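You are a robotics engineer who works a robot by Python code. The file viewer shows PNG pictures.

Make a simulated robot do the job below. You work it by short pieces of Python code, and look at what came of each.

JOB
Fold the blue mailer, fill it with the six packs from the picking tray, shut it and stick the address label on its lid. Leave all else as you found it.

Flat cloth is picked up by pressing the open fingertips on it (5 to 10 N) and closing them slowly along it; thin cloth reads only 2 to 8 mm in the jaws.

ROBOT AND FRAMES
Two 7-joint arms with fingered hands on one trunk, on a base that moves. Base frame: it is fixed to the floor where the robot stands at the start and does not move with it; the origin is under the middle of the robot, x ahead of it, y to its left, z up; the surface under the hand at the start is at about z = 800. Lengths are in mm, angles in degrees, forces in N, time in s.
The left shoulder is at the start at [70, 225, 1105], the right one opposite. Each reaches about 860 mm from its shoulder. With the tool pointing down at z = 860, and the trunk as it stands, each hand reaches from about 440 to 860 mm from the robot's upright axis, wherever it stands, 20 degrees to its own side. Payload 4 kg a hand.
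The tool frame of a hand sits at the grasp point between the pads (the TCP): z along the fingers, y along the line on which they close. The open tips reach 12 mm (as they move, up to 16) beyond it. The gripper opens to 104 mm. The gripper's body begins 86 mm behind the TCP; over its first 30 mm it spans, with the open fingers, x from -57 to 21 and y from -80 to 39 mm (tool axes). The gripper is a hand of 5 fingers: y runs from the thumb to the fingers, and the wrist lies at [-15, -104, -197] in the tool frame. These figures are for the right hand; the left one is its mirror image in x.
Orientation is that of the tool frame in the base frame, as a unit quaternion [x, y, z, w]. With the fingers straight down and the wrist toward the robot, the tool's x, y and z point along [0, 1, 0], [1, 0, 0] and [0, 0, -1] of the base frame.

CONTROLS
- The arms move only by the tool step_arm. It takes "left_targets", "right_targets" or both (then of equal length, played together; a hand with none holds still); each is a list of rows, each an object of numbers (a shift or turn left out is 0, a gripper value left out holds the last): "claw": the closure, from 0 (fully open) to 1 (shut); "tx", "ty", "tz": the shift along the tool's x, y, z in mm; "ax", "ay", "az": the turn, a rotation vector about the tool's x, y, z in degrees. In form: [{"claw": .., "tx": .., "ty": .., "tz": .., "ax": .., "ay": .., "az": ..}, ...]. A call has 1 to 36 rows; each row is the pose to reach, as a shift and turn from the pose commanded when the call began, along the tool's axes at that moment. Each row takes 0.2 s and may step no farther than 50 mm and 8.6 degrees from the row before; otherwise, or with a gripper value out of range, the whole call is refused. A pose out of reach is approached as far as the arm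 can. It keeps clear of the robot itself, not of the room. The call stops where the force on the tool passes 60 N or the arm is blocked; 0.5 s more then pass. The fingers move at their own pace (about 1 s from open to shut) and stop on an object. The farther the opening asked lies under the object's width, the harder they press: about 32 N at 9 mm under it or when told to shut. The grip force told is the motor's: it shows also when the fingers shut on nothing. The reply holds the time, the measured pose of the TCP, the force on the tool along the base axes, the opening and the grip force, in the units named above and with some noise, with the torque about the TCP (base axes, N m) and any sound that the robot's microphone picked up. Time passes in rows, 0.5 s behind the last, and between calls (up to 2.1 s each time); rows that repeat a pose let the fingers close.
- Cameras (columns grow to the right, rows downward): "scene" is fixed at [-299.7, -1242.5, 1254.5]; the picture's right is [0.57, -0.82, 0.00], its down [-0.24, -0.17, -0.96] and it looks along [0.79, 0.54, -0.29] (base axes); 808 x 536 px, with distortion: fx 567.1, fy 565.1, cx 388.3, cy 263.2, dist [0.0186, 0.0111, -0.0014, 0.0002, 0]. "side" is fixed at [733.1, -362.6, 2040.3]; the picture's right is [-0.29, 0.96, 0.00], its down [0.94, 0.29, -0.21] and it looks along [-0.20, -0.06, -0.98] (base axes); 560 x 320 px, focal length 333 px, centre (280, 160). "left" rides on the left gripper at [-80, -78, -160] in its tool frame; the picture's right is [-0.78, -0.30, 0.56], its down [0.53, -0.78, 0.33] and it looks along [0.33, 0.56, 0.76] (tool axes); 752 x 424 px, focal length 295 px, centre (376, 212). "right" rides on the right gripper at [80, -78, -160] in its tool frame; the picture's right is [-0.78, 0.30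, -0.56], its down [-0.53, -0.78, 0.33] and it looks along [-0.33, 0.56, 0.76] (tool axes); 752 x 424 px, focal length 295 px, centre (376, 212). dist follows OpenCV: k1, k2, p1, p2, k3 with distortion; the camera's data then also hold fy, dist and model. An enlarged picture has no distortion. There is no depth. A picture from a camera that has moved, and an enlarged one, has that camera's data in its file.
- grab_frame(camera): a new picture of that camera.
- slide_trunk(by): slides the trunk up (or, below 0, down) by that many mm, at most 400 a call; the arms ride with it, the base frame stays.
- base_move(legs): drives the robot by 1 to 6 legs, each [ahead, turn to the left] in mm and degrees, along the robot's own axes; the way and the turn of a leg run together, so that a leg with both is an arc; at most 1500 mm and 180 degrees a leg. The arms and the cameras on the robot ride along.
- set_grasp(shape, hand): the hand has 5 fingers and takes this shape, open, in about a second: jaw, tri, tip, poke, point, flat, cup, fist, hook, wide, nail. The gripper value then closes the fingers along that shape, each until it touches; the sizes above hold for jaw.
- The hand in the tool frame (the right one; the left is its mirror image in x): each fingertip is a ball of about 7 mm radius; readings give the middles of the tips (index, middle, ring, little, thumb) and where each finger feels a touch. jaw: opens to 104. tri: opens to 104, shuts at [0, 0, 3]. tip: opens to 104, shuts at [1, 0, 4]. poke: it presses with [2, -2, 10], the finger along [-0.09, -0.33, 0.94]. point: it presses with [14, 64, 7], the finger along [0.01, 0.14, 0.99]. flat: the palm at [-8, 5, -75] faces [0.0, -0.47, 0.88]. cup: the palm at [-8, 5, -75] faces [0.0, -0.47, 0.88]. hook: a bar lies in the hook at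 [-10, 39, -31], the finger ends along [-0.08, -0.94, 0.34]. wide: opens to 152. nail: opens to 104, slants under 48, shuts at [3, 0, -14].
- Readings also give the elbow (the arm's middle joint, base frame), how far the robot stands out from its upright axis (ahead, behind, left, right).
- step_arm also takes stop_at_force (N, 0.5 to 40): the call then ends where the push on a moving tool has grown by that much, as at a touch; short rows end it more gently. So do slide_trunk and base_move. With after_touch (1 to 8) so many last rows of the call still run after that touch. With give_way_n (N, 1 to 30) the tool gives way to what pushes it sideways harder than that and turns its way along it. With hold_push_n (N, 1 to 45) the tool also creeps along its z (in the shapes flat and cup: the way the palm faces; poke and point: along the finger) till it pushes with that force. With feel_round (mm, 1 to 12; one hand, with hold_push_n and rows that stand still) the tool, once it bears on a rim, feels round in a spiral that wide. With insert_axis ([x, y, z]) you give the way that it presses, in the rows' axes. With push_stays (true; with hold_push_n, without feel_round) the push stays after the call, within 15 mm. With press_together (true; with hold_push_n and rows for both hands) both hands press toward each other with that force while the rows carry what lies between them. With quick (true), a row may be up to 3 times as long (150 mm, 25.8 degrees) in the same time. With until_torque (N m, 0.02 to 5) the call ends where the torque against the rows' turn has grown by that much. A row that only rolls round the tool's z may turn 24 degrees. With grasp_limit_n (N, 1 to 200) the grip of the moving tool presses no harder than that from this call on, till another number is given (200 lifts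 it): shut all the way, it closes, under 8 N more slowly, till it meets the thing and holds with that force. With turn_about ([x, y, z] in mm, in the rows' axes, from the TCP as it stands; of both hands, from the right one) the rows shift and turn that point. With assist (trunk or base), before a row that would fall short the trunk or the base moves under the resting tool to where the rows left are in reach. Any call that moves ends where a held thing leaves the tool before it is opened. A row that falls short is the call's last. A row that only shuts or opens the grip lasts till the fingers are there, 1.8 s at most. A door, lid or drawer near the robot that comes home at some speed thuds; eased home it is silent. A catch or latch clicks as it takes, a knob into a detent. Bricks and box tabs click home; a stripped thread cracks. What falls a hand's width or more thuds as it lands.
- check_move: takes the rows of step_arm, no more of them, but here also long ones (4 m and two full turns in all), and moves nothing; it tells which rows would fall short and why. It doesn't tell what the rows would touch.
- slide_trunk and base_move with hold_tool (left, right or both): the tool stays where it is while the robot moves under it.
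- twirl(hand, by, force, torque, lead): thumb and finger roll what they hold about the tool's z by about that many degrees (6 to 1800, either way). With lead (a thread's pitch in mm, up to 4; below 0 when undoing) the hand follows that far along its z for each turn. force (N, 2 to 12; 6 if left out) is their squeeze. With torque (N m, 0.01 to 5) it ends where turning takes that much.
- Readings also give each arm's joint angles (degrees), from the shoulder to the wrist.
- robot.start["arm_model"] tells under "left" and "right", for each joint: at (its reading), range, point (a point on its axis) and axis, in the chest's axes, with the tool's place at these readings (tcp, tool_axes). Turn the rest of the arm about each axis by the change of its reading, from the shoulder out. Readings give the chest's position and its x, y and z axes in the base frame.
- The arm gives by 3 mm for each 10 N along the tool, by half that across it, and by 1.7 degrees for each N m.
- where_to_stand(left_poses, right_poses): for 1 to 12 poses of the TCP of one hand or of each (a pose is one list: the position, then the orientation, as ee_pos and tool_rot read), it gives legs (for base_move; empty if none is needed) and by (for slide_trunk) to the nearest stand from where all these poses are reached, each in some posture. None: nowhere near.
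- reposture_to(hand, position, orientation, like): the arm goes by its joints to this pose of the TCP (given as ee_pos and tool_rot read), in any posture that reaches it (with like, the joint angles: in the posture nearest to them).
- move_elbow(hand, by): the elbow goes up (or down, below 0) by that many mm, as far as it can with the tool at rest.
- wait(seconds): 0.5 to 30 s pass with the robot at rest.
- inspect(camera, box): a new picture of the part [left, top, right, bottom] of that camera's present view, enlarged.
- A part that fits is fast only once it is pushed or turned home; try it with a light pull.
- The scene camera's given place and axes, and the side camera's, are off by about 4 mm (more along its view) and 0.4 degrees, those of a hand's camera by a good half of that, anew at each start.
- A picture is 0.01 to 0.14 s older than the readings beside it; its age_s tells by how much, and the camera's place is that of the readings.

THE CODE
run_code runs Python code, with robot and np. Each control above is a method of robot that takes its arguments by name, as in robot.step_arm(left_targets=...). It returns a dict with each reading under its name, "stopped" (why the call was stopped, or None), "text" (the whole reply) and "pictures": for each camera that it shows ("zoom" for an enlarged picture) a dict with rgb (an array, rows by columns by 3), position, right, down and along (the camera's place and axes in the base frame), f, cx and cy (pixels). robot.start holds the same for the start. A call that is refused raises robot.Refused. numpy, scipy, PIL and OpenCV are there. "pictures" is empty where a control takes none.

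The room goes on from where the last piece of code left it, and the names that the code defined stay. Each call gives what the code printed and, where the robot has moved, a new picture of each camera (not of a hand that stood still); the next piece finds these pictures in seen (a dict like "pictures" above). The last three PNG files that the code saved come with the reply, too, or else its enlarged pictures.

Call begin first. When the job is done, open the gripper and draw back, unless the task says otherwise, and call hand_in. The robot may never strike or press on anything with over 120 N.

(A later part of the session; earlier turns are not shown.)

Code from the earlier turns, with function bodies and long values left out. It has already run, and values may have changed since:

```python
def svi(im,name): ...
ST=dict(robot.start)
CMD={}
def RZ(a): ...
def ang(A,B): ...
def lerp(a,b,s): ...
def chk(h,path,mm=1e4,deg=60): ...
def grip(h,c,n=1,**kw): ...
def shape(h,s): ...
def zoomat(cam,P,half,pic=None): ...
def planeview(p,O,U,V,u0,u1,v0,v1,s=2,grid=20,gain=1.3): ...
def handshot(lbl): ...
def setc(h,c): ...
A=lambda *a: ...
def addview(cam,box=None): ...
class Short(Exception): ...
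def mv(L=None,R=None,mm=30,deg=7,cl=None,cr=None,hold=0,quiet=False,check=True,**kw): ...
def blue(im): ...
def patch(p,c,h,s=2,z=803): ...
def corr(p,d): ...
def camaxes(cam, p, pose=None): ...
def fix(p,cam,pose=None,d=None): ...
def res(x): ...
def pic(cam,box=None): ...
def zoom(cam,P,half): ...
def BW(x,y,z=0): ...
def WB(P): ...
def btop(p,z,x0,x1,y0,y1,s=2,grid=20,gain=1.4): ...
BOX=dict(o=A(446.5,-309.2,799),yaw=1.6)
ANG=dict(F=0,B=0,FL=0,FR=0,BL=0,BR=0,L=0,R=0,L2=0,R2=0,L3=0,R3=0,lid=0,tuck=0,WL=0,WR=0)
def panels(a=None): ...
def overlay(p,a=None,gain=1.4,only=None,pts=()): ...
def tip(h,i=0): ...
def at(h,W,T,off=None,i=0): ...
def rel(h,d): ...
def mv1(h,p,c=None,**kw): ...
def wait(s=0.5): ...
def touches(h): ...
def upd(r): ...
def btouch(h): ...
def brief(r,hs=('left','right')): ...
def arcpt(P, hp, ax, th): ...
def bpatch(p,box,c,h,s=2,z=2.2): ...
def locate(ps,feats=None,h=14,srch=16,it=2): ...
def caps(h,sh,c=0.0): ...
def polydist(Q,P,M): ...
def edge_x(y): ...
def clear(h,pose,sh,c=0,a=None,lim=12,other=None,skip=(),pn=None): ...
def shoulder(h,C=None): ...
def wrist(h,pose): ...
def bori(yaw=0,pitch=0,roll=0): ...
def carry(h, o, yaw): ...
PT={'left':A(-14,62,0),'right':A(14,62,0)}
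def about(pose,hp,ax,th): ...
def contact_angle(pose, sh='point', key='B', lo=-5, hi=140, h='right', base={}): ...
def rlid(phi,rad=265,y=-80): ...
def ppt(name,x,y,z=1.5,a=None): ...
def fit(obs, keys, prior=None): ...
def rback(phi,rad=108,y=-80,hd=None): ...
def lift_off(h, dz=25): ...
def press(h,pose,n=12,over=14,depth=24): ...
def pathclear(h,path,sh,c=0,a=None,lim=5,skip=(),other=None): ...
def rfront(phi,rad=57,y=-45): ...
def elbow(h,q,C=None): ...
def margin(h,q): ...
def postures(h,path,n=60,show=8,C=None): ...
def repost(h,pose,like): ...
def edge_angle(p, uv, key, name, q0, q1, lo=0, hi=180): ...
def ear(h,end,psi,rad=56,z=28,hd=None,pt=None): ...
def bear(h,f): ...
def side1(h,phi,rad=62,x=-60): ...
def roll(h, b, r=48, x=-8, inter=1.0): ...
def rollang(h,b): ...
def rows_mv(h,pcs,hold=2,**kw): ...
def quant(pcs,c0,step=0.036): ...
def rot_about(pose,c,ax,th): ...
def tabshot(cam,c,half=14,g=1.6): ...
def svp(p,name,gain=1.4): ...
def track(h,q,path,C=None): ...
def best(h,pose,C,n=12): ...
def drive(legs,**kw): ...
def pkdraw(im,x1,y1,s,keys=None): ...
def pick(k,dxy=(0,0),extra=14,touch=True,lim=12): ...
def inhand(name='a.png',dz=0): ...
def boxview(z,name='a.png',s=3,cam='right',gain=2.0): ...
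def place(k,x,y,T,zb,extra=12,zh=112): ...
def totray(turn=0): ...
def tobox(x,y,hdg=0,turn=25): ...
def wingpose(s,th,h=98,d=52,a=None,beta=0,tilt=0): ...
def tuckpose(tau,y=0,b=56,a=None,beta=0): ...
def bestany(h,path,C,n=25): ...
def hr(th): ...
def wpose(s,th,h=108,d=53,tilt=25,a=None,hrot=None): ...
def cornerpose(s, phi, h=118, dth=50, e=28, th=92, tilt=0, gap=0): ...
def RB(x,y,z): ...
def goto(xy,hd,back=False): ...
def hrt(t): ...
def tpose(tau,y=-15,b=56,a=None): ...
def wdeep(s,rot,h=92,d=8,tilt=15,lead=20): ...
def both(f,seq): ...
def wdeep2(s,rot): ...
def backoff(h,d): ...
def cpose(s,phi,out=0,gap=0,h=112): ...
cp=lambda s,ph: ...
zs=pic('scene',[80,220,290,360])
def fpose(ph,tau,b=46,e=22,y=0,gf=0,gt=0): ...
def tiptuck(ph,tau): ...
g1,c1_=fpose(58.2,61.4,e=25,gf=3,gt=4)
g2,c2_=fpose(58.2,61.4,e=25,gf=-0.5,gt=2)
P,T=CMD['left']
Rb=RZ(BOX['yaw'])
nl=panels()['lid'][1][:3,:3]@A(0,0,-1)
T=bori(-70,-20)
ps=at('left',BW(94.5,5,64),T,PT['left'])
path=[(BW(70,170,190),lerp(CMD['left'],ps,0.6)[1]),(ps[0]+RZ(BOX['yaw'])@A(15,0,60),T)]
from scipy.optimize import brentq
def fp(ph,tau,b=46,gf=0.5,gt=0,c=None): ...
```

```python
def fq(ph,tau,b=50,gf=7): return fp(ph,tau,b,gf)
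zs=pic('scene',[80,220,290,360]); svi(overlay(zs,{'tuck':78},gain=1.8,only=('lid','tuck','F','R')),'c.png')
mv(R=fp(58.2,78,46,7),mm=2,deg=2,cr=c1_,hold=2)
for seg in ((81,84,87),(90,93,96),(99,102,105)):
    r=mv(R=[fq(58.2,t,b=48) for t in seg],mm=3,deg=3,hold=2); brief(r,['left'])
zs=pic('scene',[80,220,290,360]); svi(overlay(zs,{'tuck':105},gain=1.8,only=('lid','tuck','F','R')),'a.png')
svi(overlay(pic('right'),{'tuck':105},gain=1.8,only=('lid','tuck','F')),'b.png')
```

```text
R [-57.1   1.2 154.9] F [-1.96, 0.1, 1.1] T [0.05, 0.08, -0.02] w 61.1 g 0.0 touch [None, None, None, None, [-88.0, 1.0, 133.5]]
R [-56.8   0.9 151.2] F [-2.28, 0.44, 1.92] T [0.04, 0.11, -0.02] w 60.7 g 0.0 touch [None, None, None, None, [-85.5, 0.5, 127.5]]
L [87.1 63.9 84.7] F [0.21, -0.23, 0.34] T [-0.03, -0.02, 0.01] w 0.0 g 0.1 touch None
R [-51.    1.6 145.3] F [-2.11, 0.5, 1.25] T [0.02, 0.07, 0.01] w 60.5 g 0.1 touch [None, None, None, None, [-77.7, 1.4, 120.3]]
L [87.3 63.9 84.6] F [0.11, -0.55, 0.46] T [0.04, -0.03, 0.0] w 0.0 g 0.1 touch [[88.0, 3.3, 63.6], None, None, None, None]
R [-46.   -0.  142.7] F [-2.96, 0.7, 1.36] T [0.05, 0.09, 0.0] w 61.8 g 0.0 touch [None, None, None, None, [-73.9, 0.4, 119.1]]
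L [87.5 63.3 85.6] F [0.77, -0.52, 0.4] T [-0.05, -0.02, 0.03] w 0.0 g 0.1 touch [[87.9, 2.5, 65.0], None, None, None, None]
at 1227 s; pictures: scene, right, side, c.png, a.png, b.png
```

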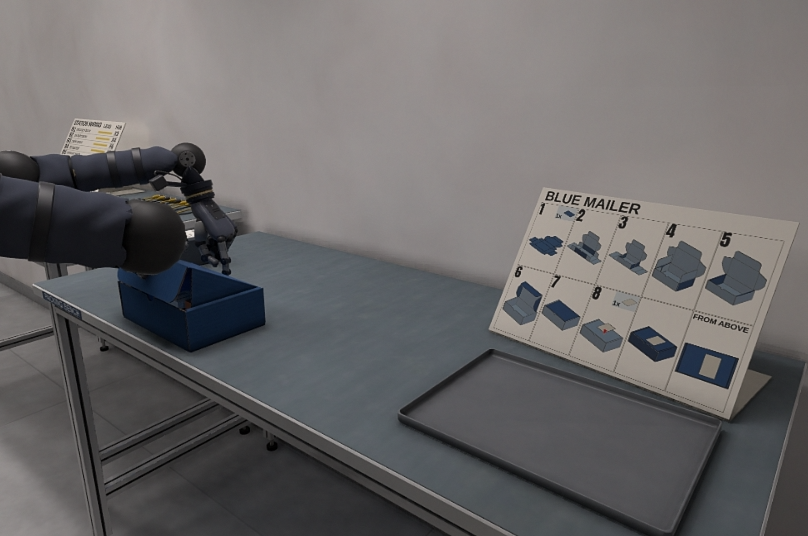

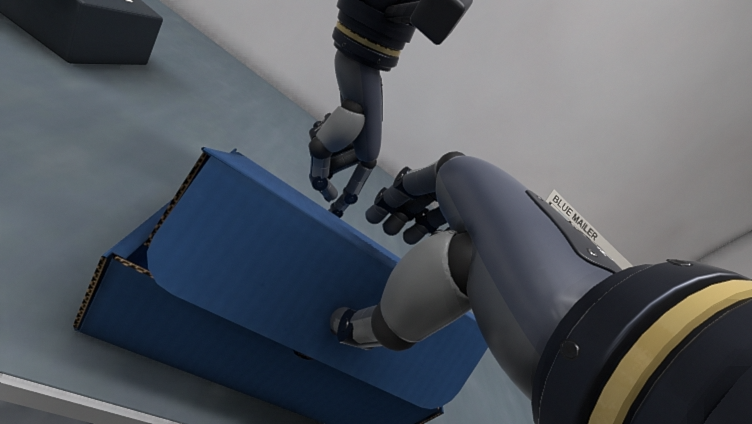

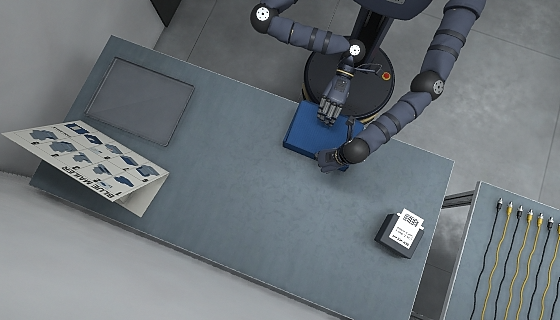

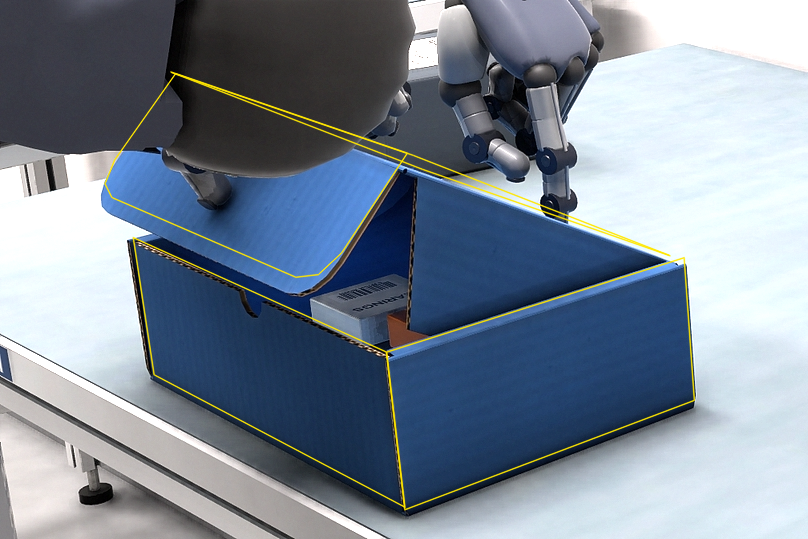

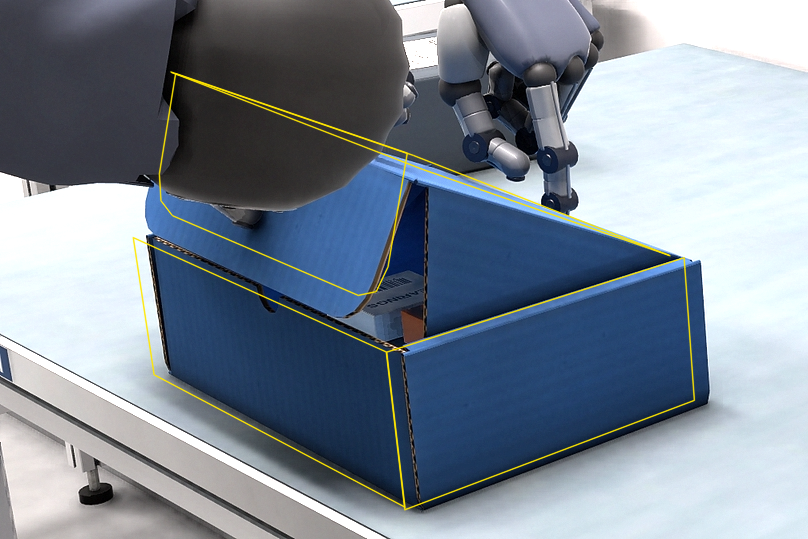

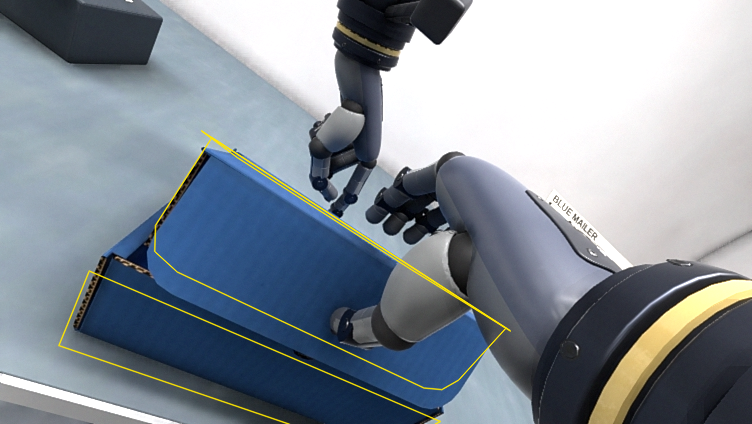

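```python
zr=zoom('right',BW(-70,90,95),65); svp(zr,'a.png',1.8)
zs2=pic('scene',[150,255,230,325]); svp(zs2,'b.png',2.2)
pr_=pic('right')
obs=[(zs,'F',(-159,123,1.5),(153,238)),(zs,'F',(-159,-123,1.5),(404,350)),(zs,'base',(-83,-127,0),(421,509)),(zs,'base',(83,-127,0),(709,403)),(zs,'R',(83,-204,0),(701,262)),(zs,'lid',(319,-115,1.5),(418,182)),(zs,'tuck',(390,-90,1.5),(352,318)),(zs,'tuck',(372,-110,1.5),(372,291)),
(pr_,'F',(-159,123,1.5),(112,256)),(pr_,'lid',(319,115,1.5),(205,149)),(pr_,'F',(-159,-123,1.5),(439,410)),(pr_,'base',(-83,127,0),(76,329))]
fit(obs,['x','y','yaw','lid','B','tuck'])
print(tiptuck(ANG['lid'],ANG['tuck']),btouch('right'),btouch('left'))
svi(overlay(zr,gain=1.8,only=('lid','tuck','F')),'c.png')
```

```text
{'x': 360.1, 'y': -311.0, 'yaw': -6.8, 'lid': 63.1, 'B': 89.6, 'tuck': 94.3} res mm [4.  1.3 0.4 2.  2.6 0.6 1.1 4.6 0.3 1.4 2.3 3.6]
[-89.3  -0.   87.7] [None, None, None, None, [-83.3, 2.5, 119.1]] [[78.4, 8.4, 65.0], None, None, None, None]
at 1227 s; pictures: a.png, b.png, c.png
```

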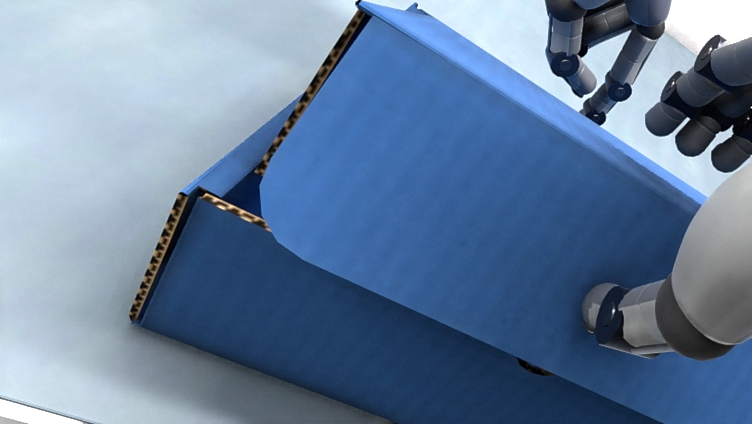

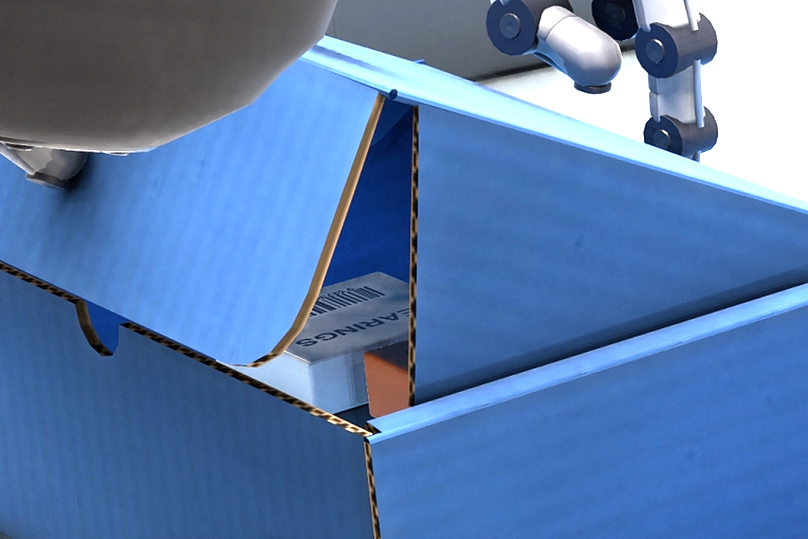

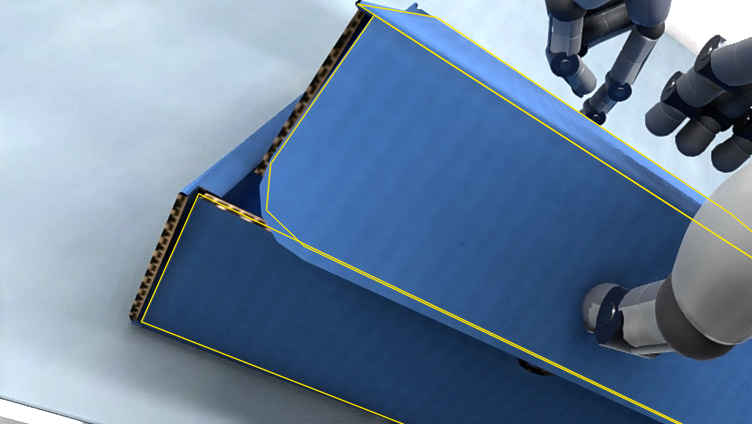

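```python
def brel(h,d): P,T=CMD[h]; return (P+RZ(BOX['yaw'])@np.array(d,float),T)
for d in ((5,0,-1),(5.5,0,-0.7)):
    r=mv(R=brel('right',d),mm=1.5,hold=2); brief(r,['left'])
zr=zoom('right',BW(-70,90,95),65); svp(zr,'a.png',1.8)
zs2=pic('scene',[150,255,230,325]); svp(zs2,'b.png',2.2)
```

```text
R [-51.3   3.9 140.8] F [-3.78, 0.85, 1.67] T [0.0, 0.13, 0.0] w 60.7 g 0.0 touch [None, None, None, None, [-78.8, 2.3, 118.5]]
L [76.7 69.3 85.4] F [1.69, -0.11, -0.04] T [-0.01, -0.05, 0.12] w 96.1 g 0.0 touch [[79.9, 9.6, 64.0], None, None, None, None]
R [-45.4   3.5 140.8] F [-4.51, 0.15, 1.24] T [0.0, 0.15, 0.03] w 59.9 g 0.1 touch [None, None, None, None, [-71.5, 2.7, 119.2]]
L [76.8 69.3 85.3] F [1.78, 0.05, 0.23] T [-0.04, -0.01, 0.13] w 96.1 g 0.1 touch [[80.7, 9.0, 63.9], None, None, None, None]
at 1230 s; pictures: scene, right, left, side, a.png, b.png
```

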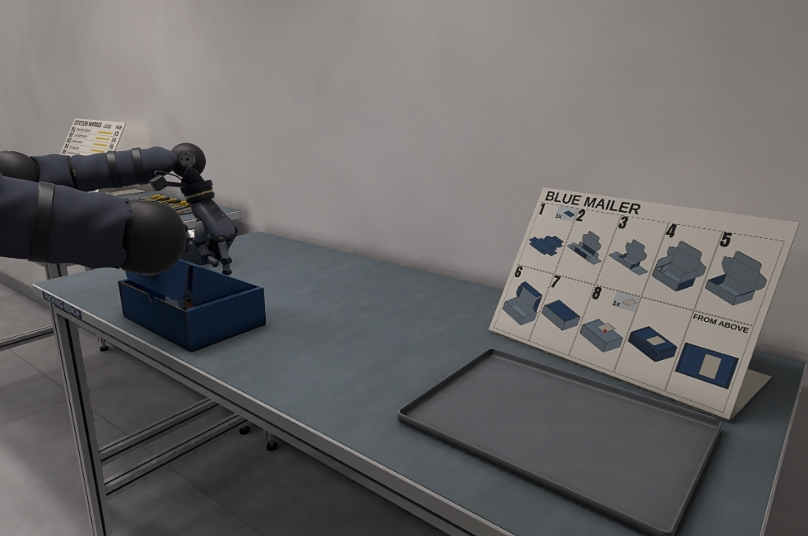

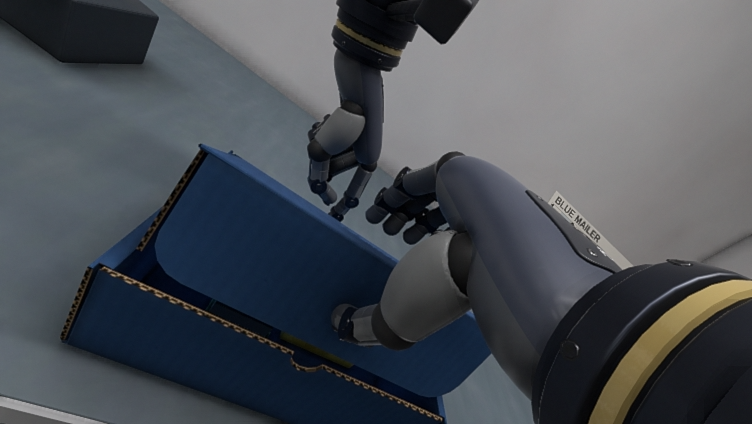

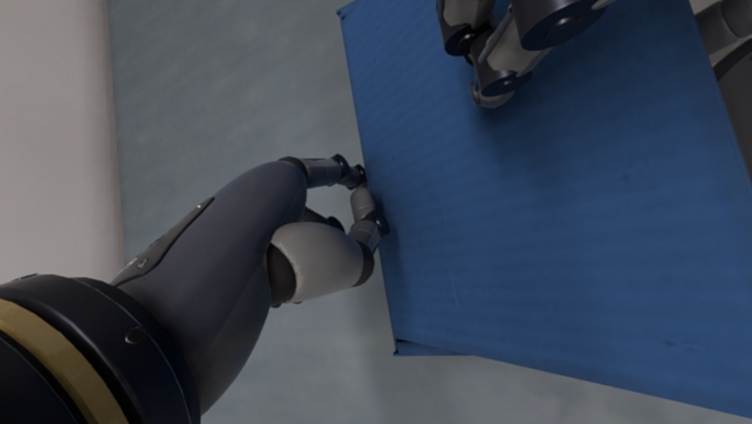

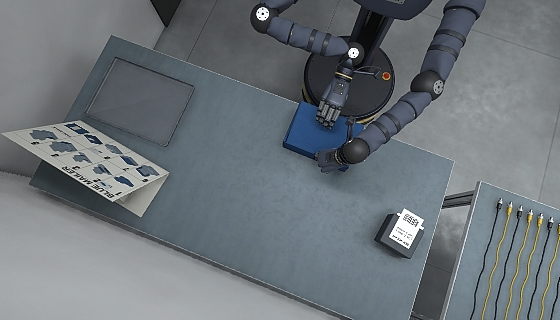

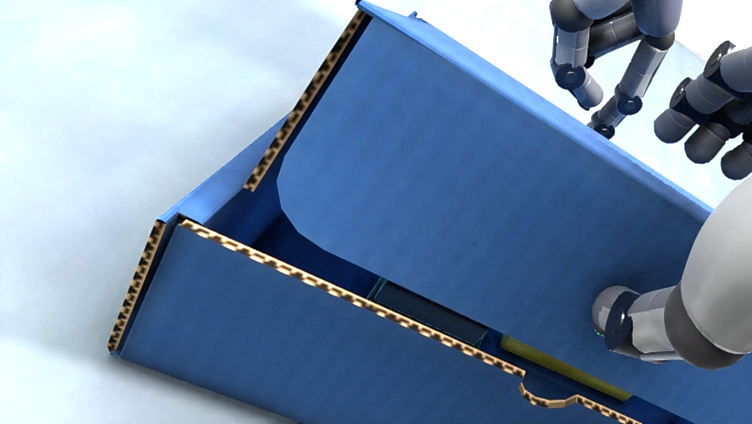

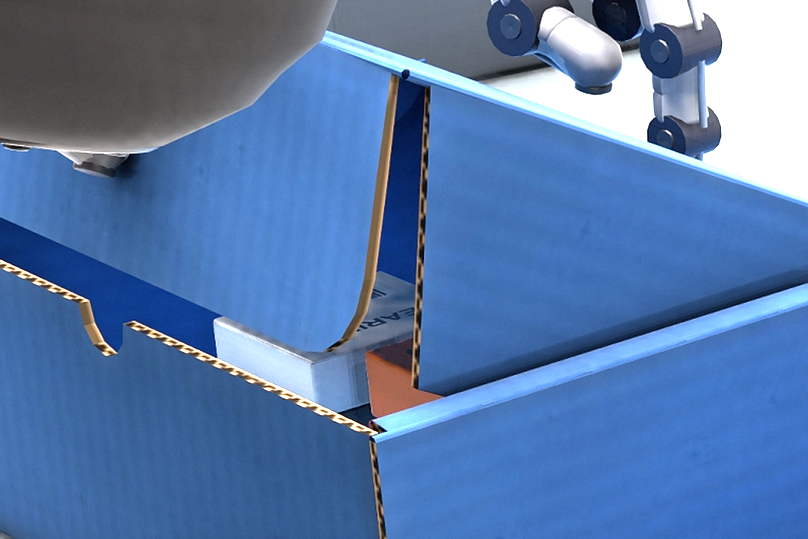

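```python
p0=CMD['right']
for a_ in (3,6):
    r=mv(R=about(p0,(83,0,79),(0,-1,0),a_),mm=1.5,deg=1,hold=2); brief(r,['left'])
zr=zoom('right',BW(-70,90,95),65); svp(zr,'a.png',1.8)
zs2=pic('scene',[150,255,230,325]); svp(zs2,'b.png',2.2)
```

```text
R [-46.5   4.1 134.9] F [-3.15, -0.52, 2.6] T [0.02, 0.13, 0.01] w 61.2 g 0.0 touch [None, None, None, None, [-71.3, 3.8, 111.7]]
L [76.8 68.9 85.6] F [2.25, -0.28, 0.48] T [-0.04, -0.04, 0.09] w 0.0 g 0.0 touch [[80.2, 8.5, 64.3], None, None, None, None]
R [-49.4   3.9 127.1] F [-3.46, -0.42, 1.88] T [-0.01, 0.12, 0.02] w 61.1 g 0.2 touch [None, None, None, None, [-74.1, 3.8, 102.6]]
L [76.7 69.1 85.4] F [2.47, -0.24, 0.55] T [-0.02, -0.05, 0.15] w 95.9 g 0.2 touch [[80.0, 8.5, 63.6], None, None, None, None]
at 1233 s; pictures: scene, right, side, a.png, b.png
```

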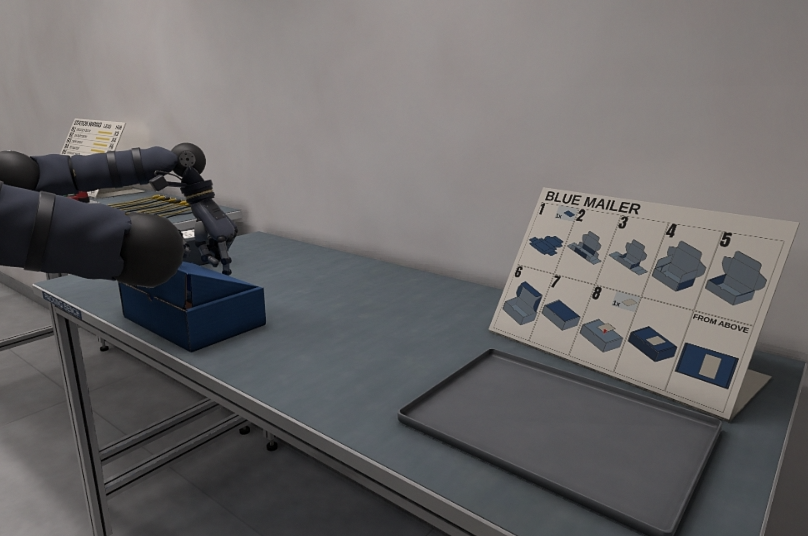

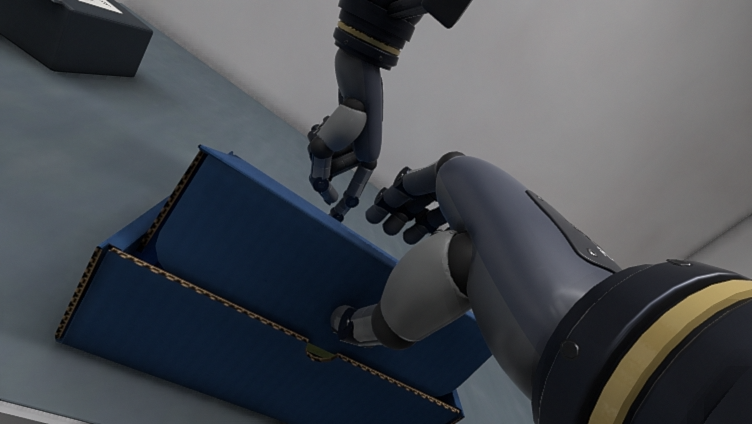

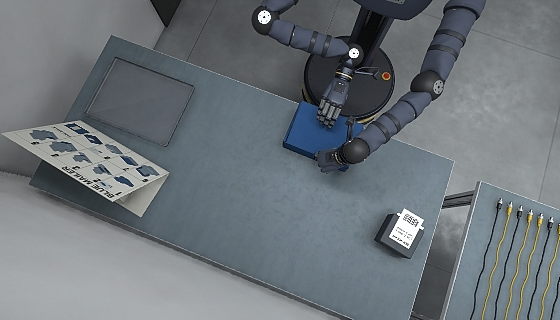

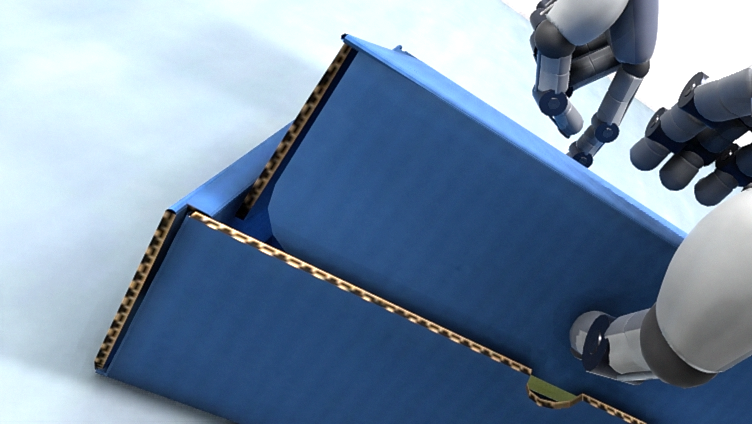

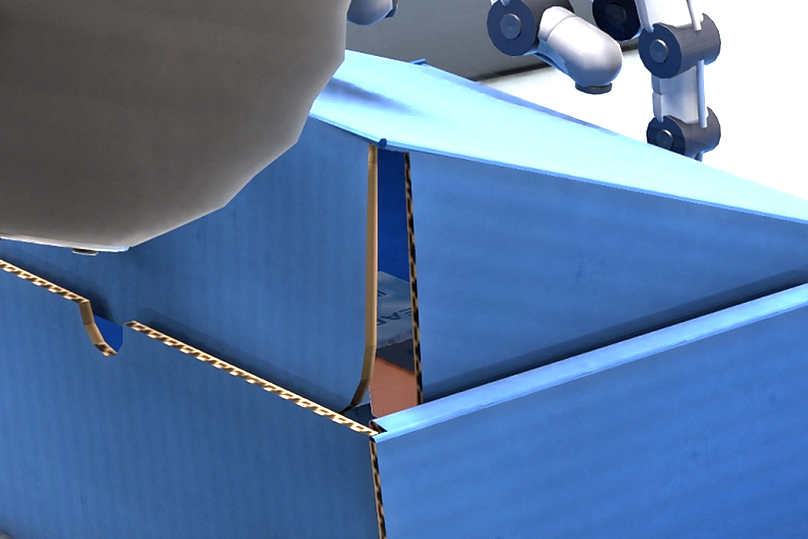

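```python
r=mv(R=about(p0,(83,0,79),(0,-1,0),10),mm=1.5,deg=1,hold=2); brief(r,['left'])
svp(pic('scene',[150,255,230,325]),'a.png',2.2)
r=mv(R=brel('right',(-9,0,1)),mm=1.5,hold=2); brief(r,['left'])
r=mv(R=brel('right',(-8,0,6)),mm=2,hold=2); brief(r,['left'])
zs2=pic('scene',[150,255,230,325]); svp(zs2,'b.png',2.2)
zr=zoom('right',BW(-70,90,95),65); svp(zr,'c.png',1.8)
```

```text
R [-52.8   4.5 118.1] F [-2.5, -0.12, 2.04] T [-0.03, 0.08, 0.03] w 60.6 g 0.1 touch [None, None, None, None, [-75.3, 3.1, 91.3]]
L [77.1 69.2 85.5] F [2.48, -0.28, 1.01] T [-0.07, -0.05, 0.15] w 0.0 g 0.0 touch [[81.0, 9.4, 65.3], None, None, None, None]
R [-61.    5.  118.3] F [0.32, -0.05, -0.03] T [-0.01, 0.01, -0.01] w 60.7 g 0.0 touch None
L [77.6 70.9 86. ] F [1.72, 0.13, 0.5] T [-0.02, -0.04, 0.11] w 95.9 g 0.1 touch [[81.0, 10.9, 65.1], None, None, None, None]
R [-69.8   3.2 125. ] F [0.18, 0.22, -0.03] T [-0.01, -0.01, -0.01] w 60.7 g 0.1 touch None
L [77.6 70.7 86.1] F [1.74, -0.14, 0.44] T [-0.02, -0.06, 0.07] w 0.4 g 0.0 touch [[80.7, 10.4, 64.6], None, None, None, None]
at 1239 s; pictures: scene, right, left, side, a.png, b.png, c.png
```

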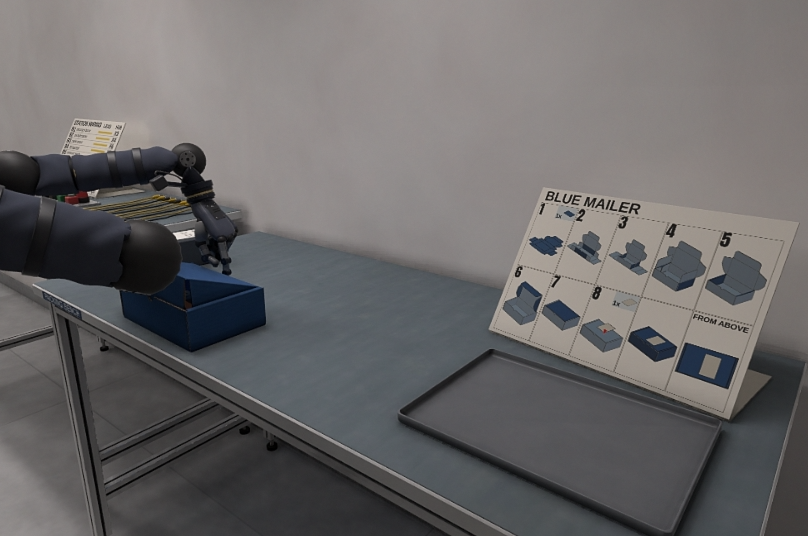

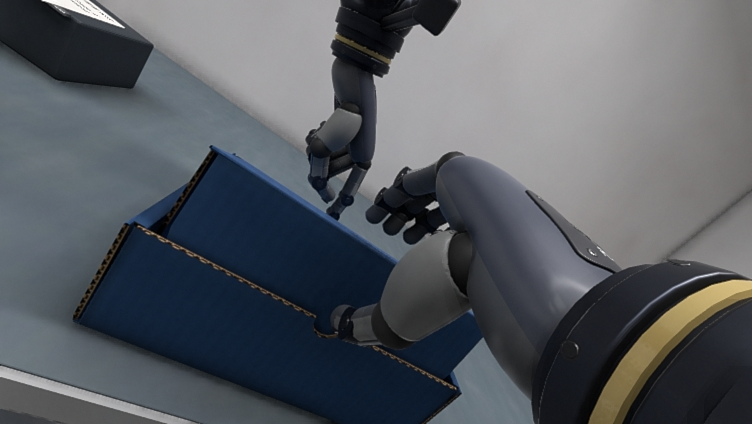

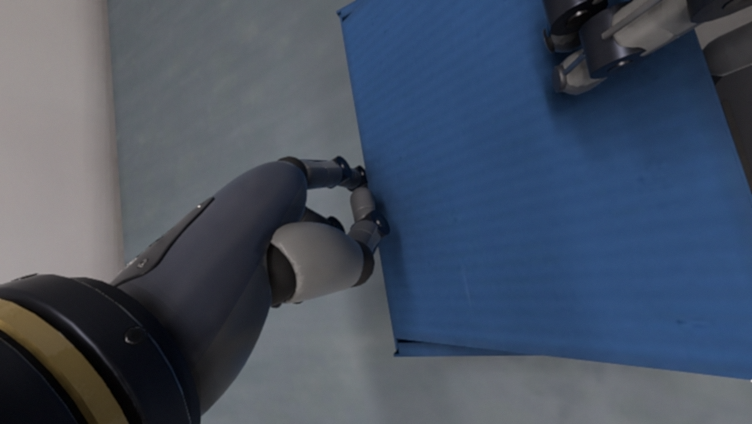

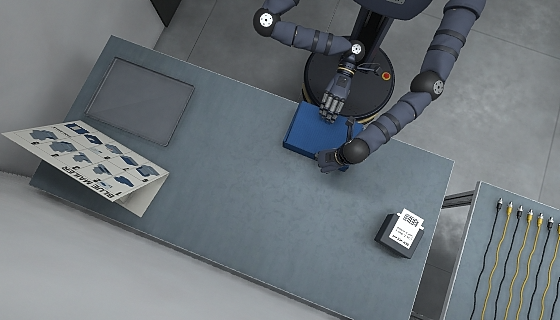

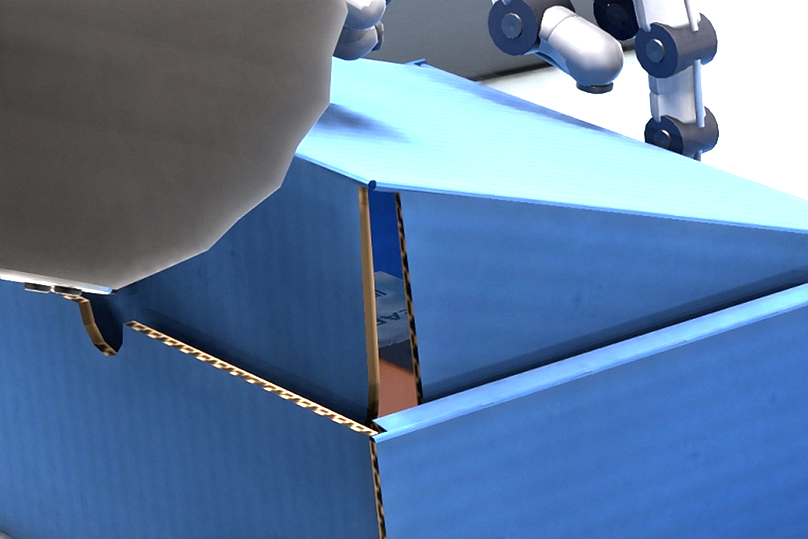

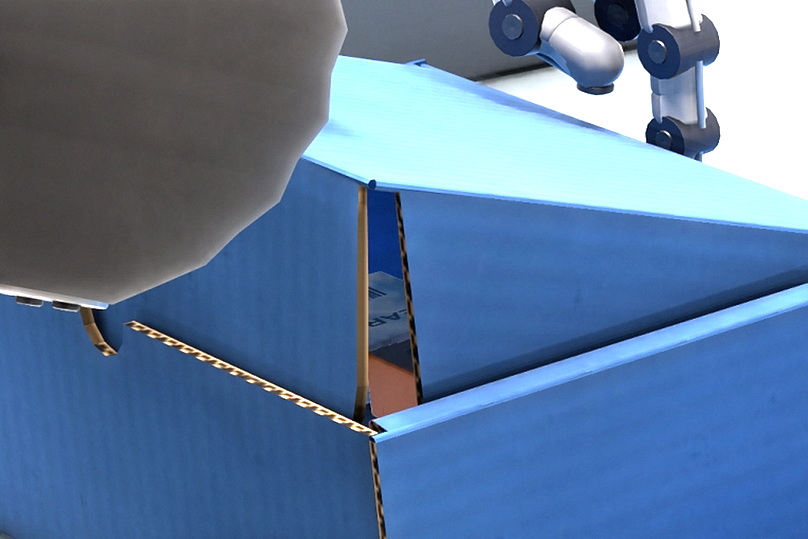

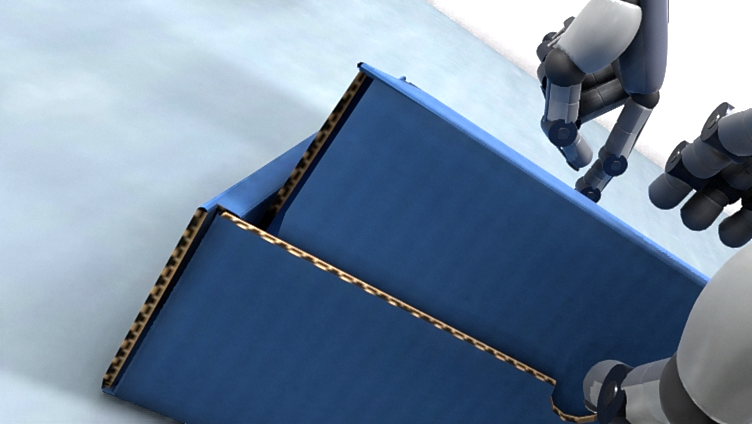

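```python
mv(L=[brel('left',(10,0,0)),brel('left',(22,0,10))],mm=2.5,hold=1)
mv(L=[brel('left',(5,20,90)),(BW(-30,260,230),bori(-70,15))],mm=18,hold=1)
mv(R=[brel('right',(-8,0,25)),(BW(-85,-10,190),bori(15,10))],mm=10,deg=5,hold=1)
shape('right','point'); setc('right',0)
ANG.update(lid=70,tuck=100)
zs=pic('scene',[100,240,290,366]); svi(overlay(zs,gain=1.8,only=('lid','tuck','F','R')),'a.png')
zl=zoom('left',BW(-20,100,90),110); svi(overlay(zl,gain=1.8,only=('lid','tuck','F','L')),'b.png')
```

```text
L [99.2 70.6 95.1] F [-0.2, -0.5, -0.1] T [-0.01, 0.03, -0.01] w 0.4 g 0.0 touch None
L [-27.5 259.7 229.2] F [0.7, 0.1, 1.0] T [0.03, 0.0, 0.0] w 0.4 g 0.0 touch None
  off left [ 2.5 -0.6 -0.8] 0.2
R [-84.6  -8.7 190.9] F [0.9, -0.1, 0.8] T [0.04, 0.0, -0.01] w 60.7 g 0.1 touch None
at 1250 s; pictures: scene, right, left, side, a.png, b.png
```

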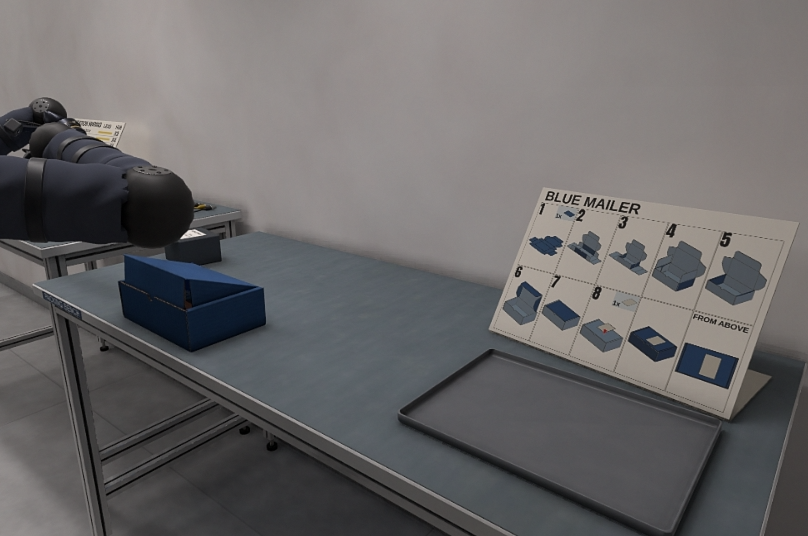

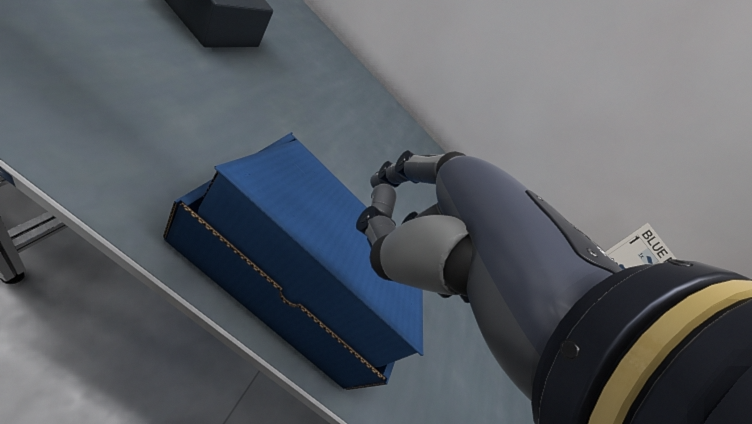

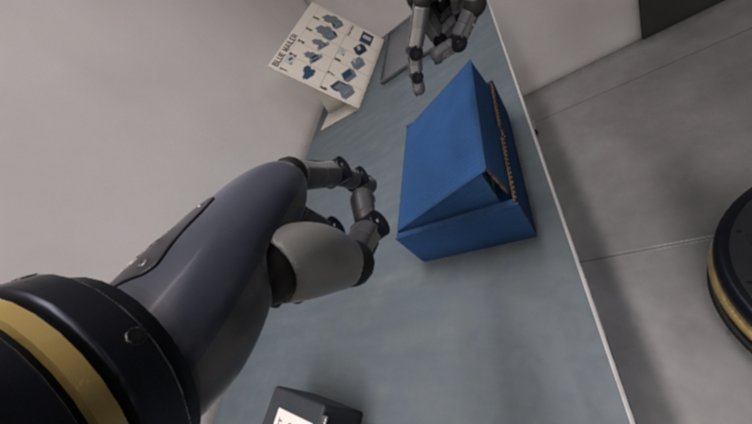

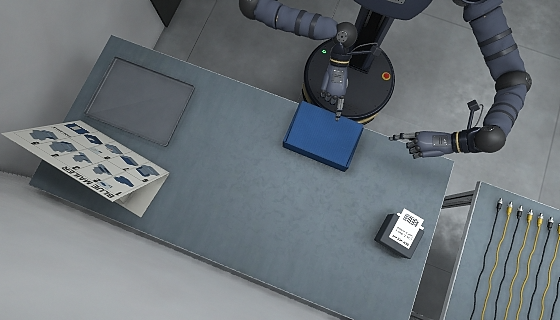

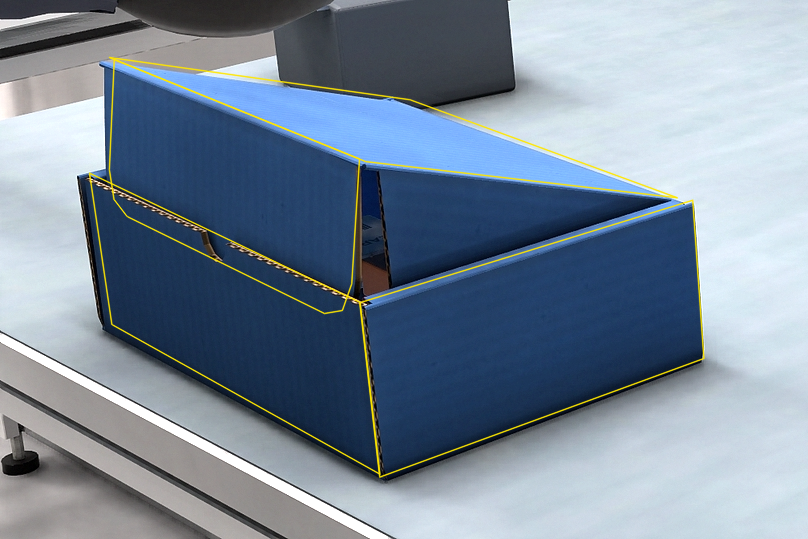

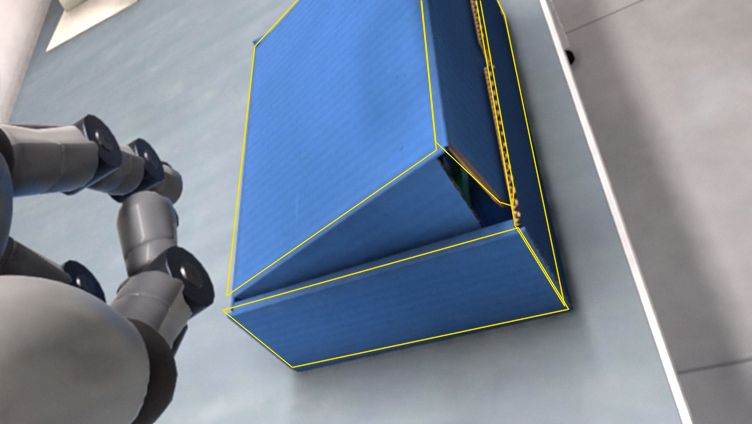

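```python
BOX['o']=np.array(BOX['o'])+A(-2,0,0)
Tl=bori(25,0)
def lp(ph,h=140,y=0,g=0): return at('right',(panels({'lid':ph})['lid'][1]@np.r_[159+h,y,-7.3-g,1])[:3],Tl,PT['right'])
print(track('right',np.array(ST['right_joint angles']),[CMD['right'],lp(70,g=20),lp(90)]),clear('right',lp(70),'point',0,lim=12))
mv(R=lp(70,g=12),mm=10,deg=5,hold=2)
for seg in ((70,73,76),(79,82),(85,88)):
    r=mv(R=[lp(p) for p in seg],mm=2.5,hold=2,stop_at_force=7)
    if r['stopped']: break
svp(pic('scene',[100,240,290,366]),'a.png',1.8)
```

```text
(22.237415661549434, array([ 71.60190536,  37.90526402, -85.27946739, 119.78843511,
        42.38427962, -71.50478873,  60.95159479])) {'index/lid': 0, 'index/tuck': 11}
R [-92.4 -37.6 147.4] F [-0.15, -0.07, -0.12] T [-0.05, 0.0, -0.02] w 96.1 g 0.1 touch None
R [-101.2  -38.1  122.7] F [0.46, 0.04, 2.38] T [0.1, -0.13, -0.01] w 0.0 g 0.0 touch [[-50.4, 1.1, 118.1], None, None, None, None]
R [-103.6  -39.5  108.9] F [0.9, -0.08, 1.86] T [0.04, -0.12, -0.02] w 96.2 g 0.2 touch [[-53.4, -1.0, 104.3], None, None, None, None]
R [-107.2  -37.4   94.3] F [-0.02, -0.42, 2.91] T [0.06, -0.14, -0.01] w 0.0 g 0.1 touch [[-56.1, 1.4, 89.5], None, None, None, None]
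at 1259 s; pictures: scene, right, side, a.png
```

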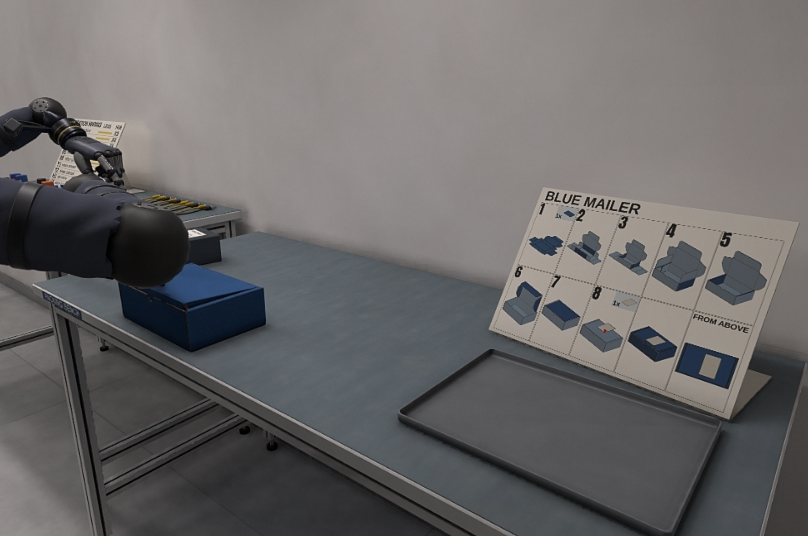

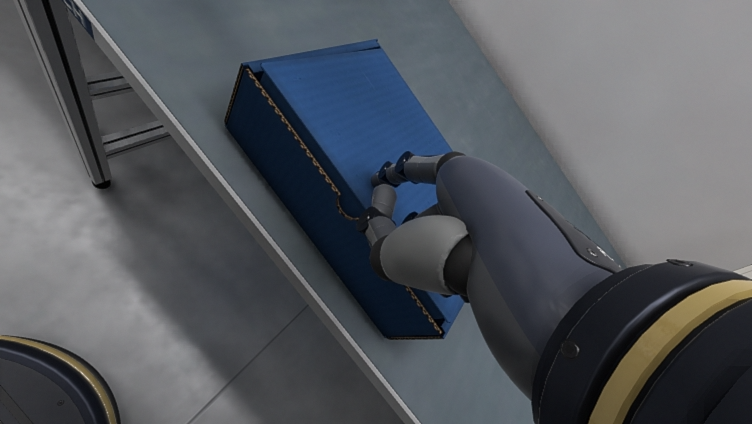

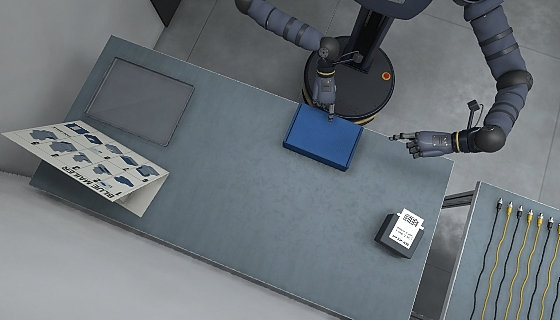

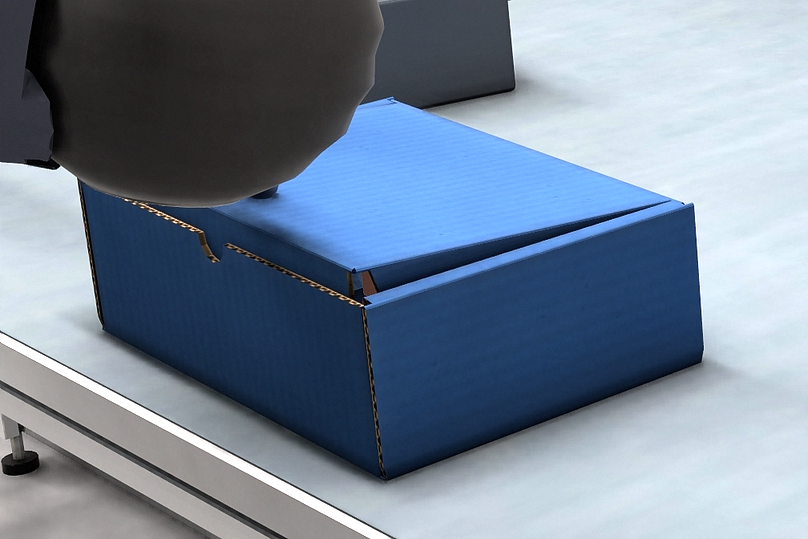

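```python
for i in range(4):
    r=mv(R=brel('right',(0,0,-4.5)),mm=1,hold=2,stop_at_force=4)
    if r['stopped'] or r['right_wrist_force'][2]>6.5: break
svp(pic('scene',[100,240,290,366]),'a.png',1.8)
```

```text
R [-106.3  -38.3   90.4] F [0.52, 0.27, 2.58] T [0.05, -0.18, 0.03] w 0.0 g 0.1 touch [[-56.0, 0.8, 84.1], None, None, None, None]
R [-105.9  -36.3   86.7] F [0.29, 0.11, 2.22] T [0.07, -0.15, -0.01] w 95.9 g 0.0 touch [[-54.5, 2.6, 81.9], None, None, None, None]
  off right [2.2 2.3 2.1] 0.4
R [-107.2  -38.1   81.5] F [0.49, 0.47, 1.65] T [0.04, -0.09, -0.01] w 95.9 g 0.0 touch [[-55.2, 0.9, 76.6], None, None, None, None]
R [-105.4  -36.8   80.6] F [-0.5, 0.6, 1.4] T [0.03, -0.08, -0.03] w 95.9 g 0.2 touch [[-55.0, 2.2, 75.5], None, None, None, None]
  t 1265.6 stopped: stopped in row 5 (right hand): the force on the tool changed by as much as  | 
  off right [2.6 1.8 5. ] 0.8
at 1266 s; pictures: scene, right, side, a.png
```

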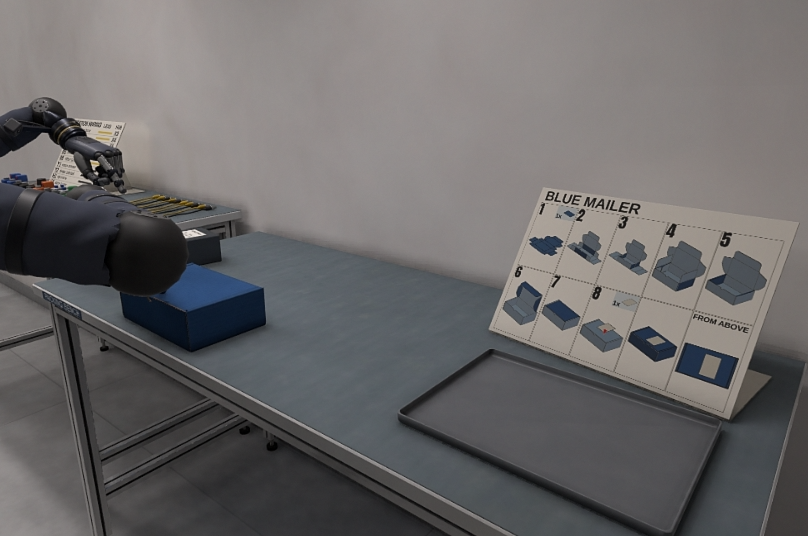

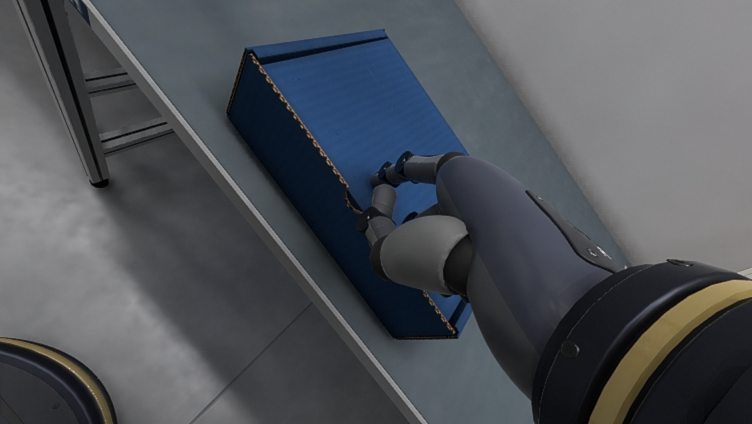

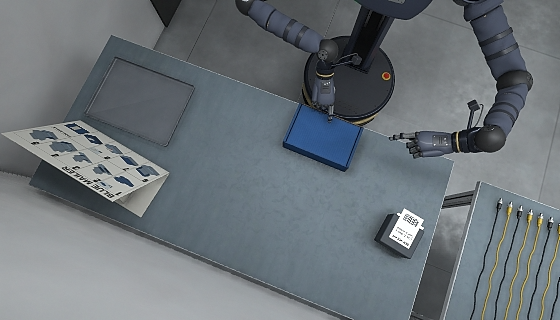

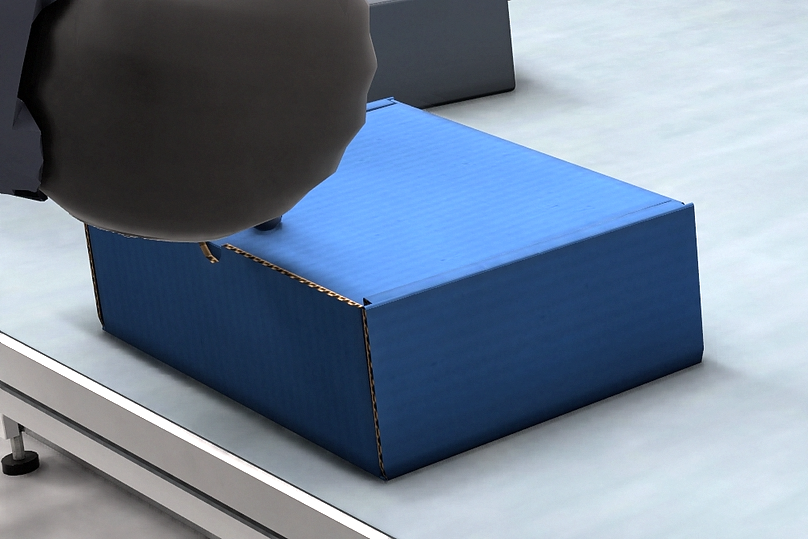

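```python
mv(R=brel('right',(0,0,14)),mm=1.2,hold=2)
mv(R=[brel('right',(0,0,50)),(BW(-110,-250,200),bori(40,10))],mm=18,deg=5,hold=1)
wait(5)
zs=pic('scene',[100,240,290,366]); svp(zs,'a.png',1.8)
zr=zoom('right',BW(0,-60,70),140); svp(zr,'b.png',1.8)
zl=zoom('left',BW(0,60,70),140); svp(zl,'c.png',1.8)
```

```text
R [-105.8  -38.3   93.5] F [-0.51, -0.27, -0.17] T [0.0, -0.02, -0.03] w 95.9 g 0.1 touch None
R [-110.4 -251.1  201.5] F [-0.1, 0.1, 0.1] T [0.03, 0.0, -0.01] w 95.9 g 0.1 touch None
at 1277 s; pictures: scene, right, side, a.png, b.png, c.png
```

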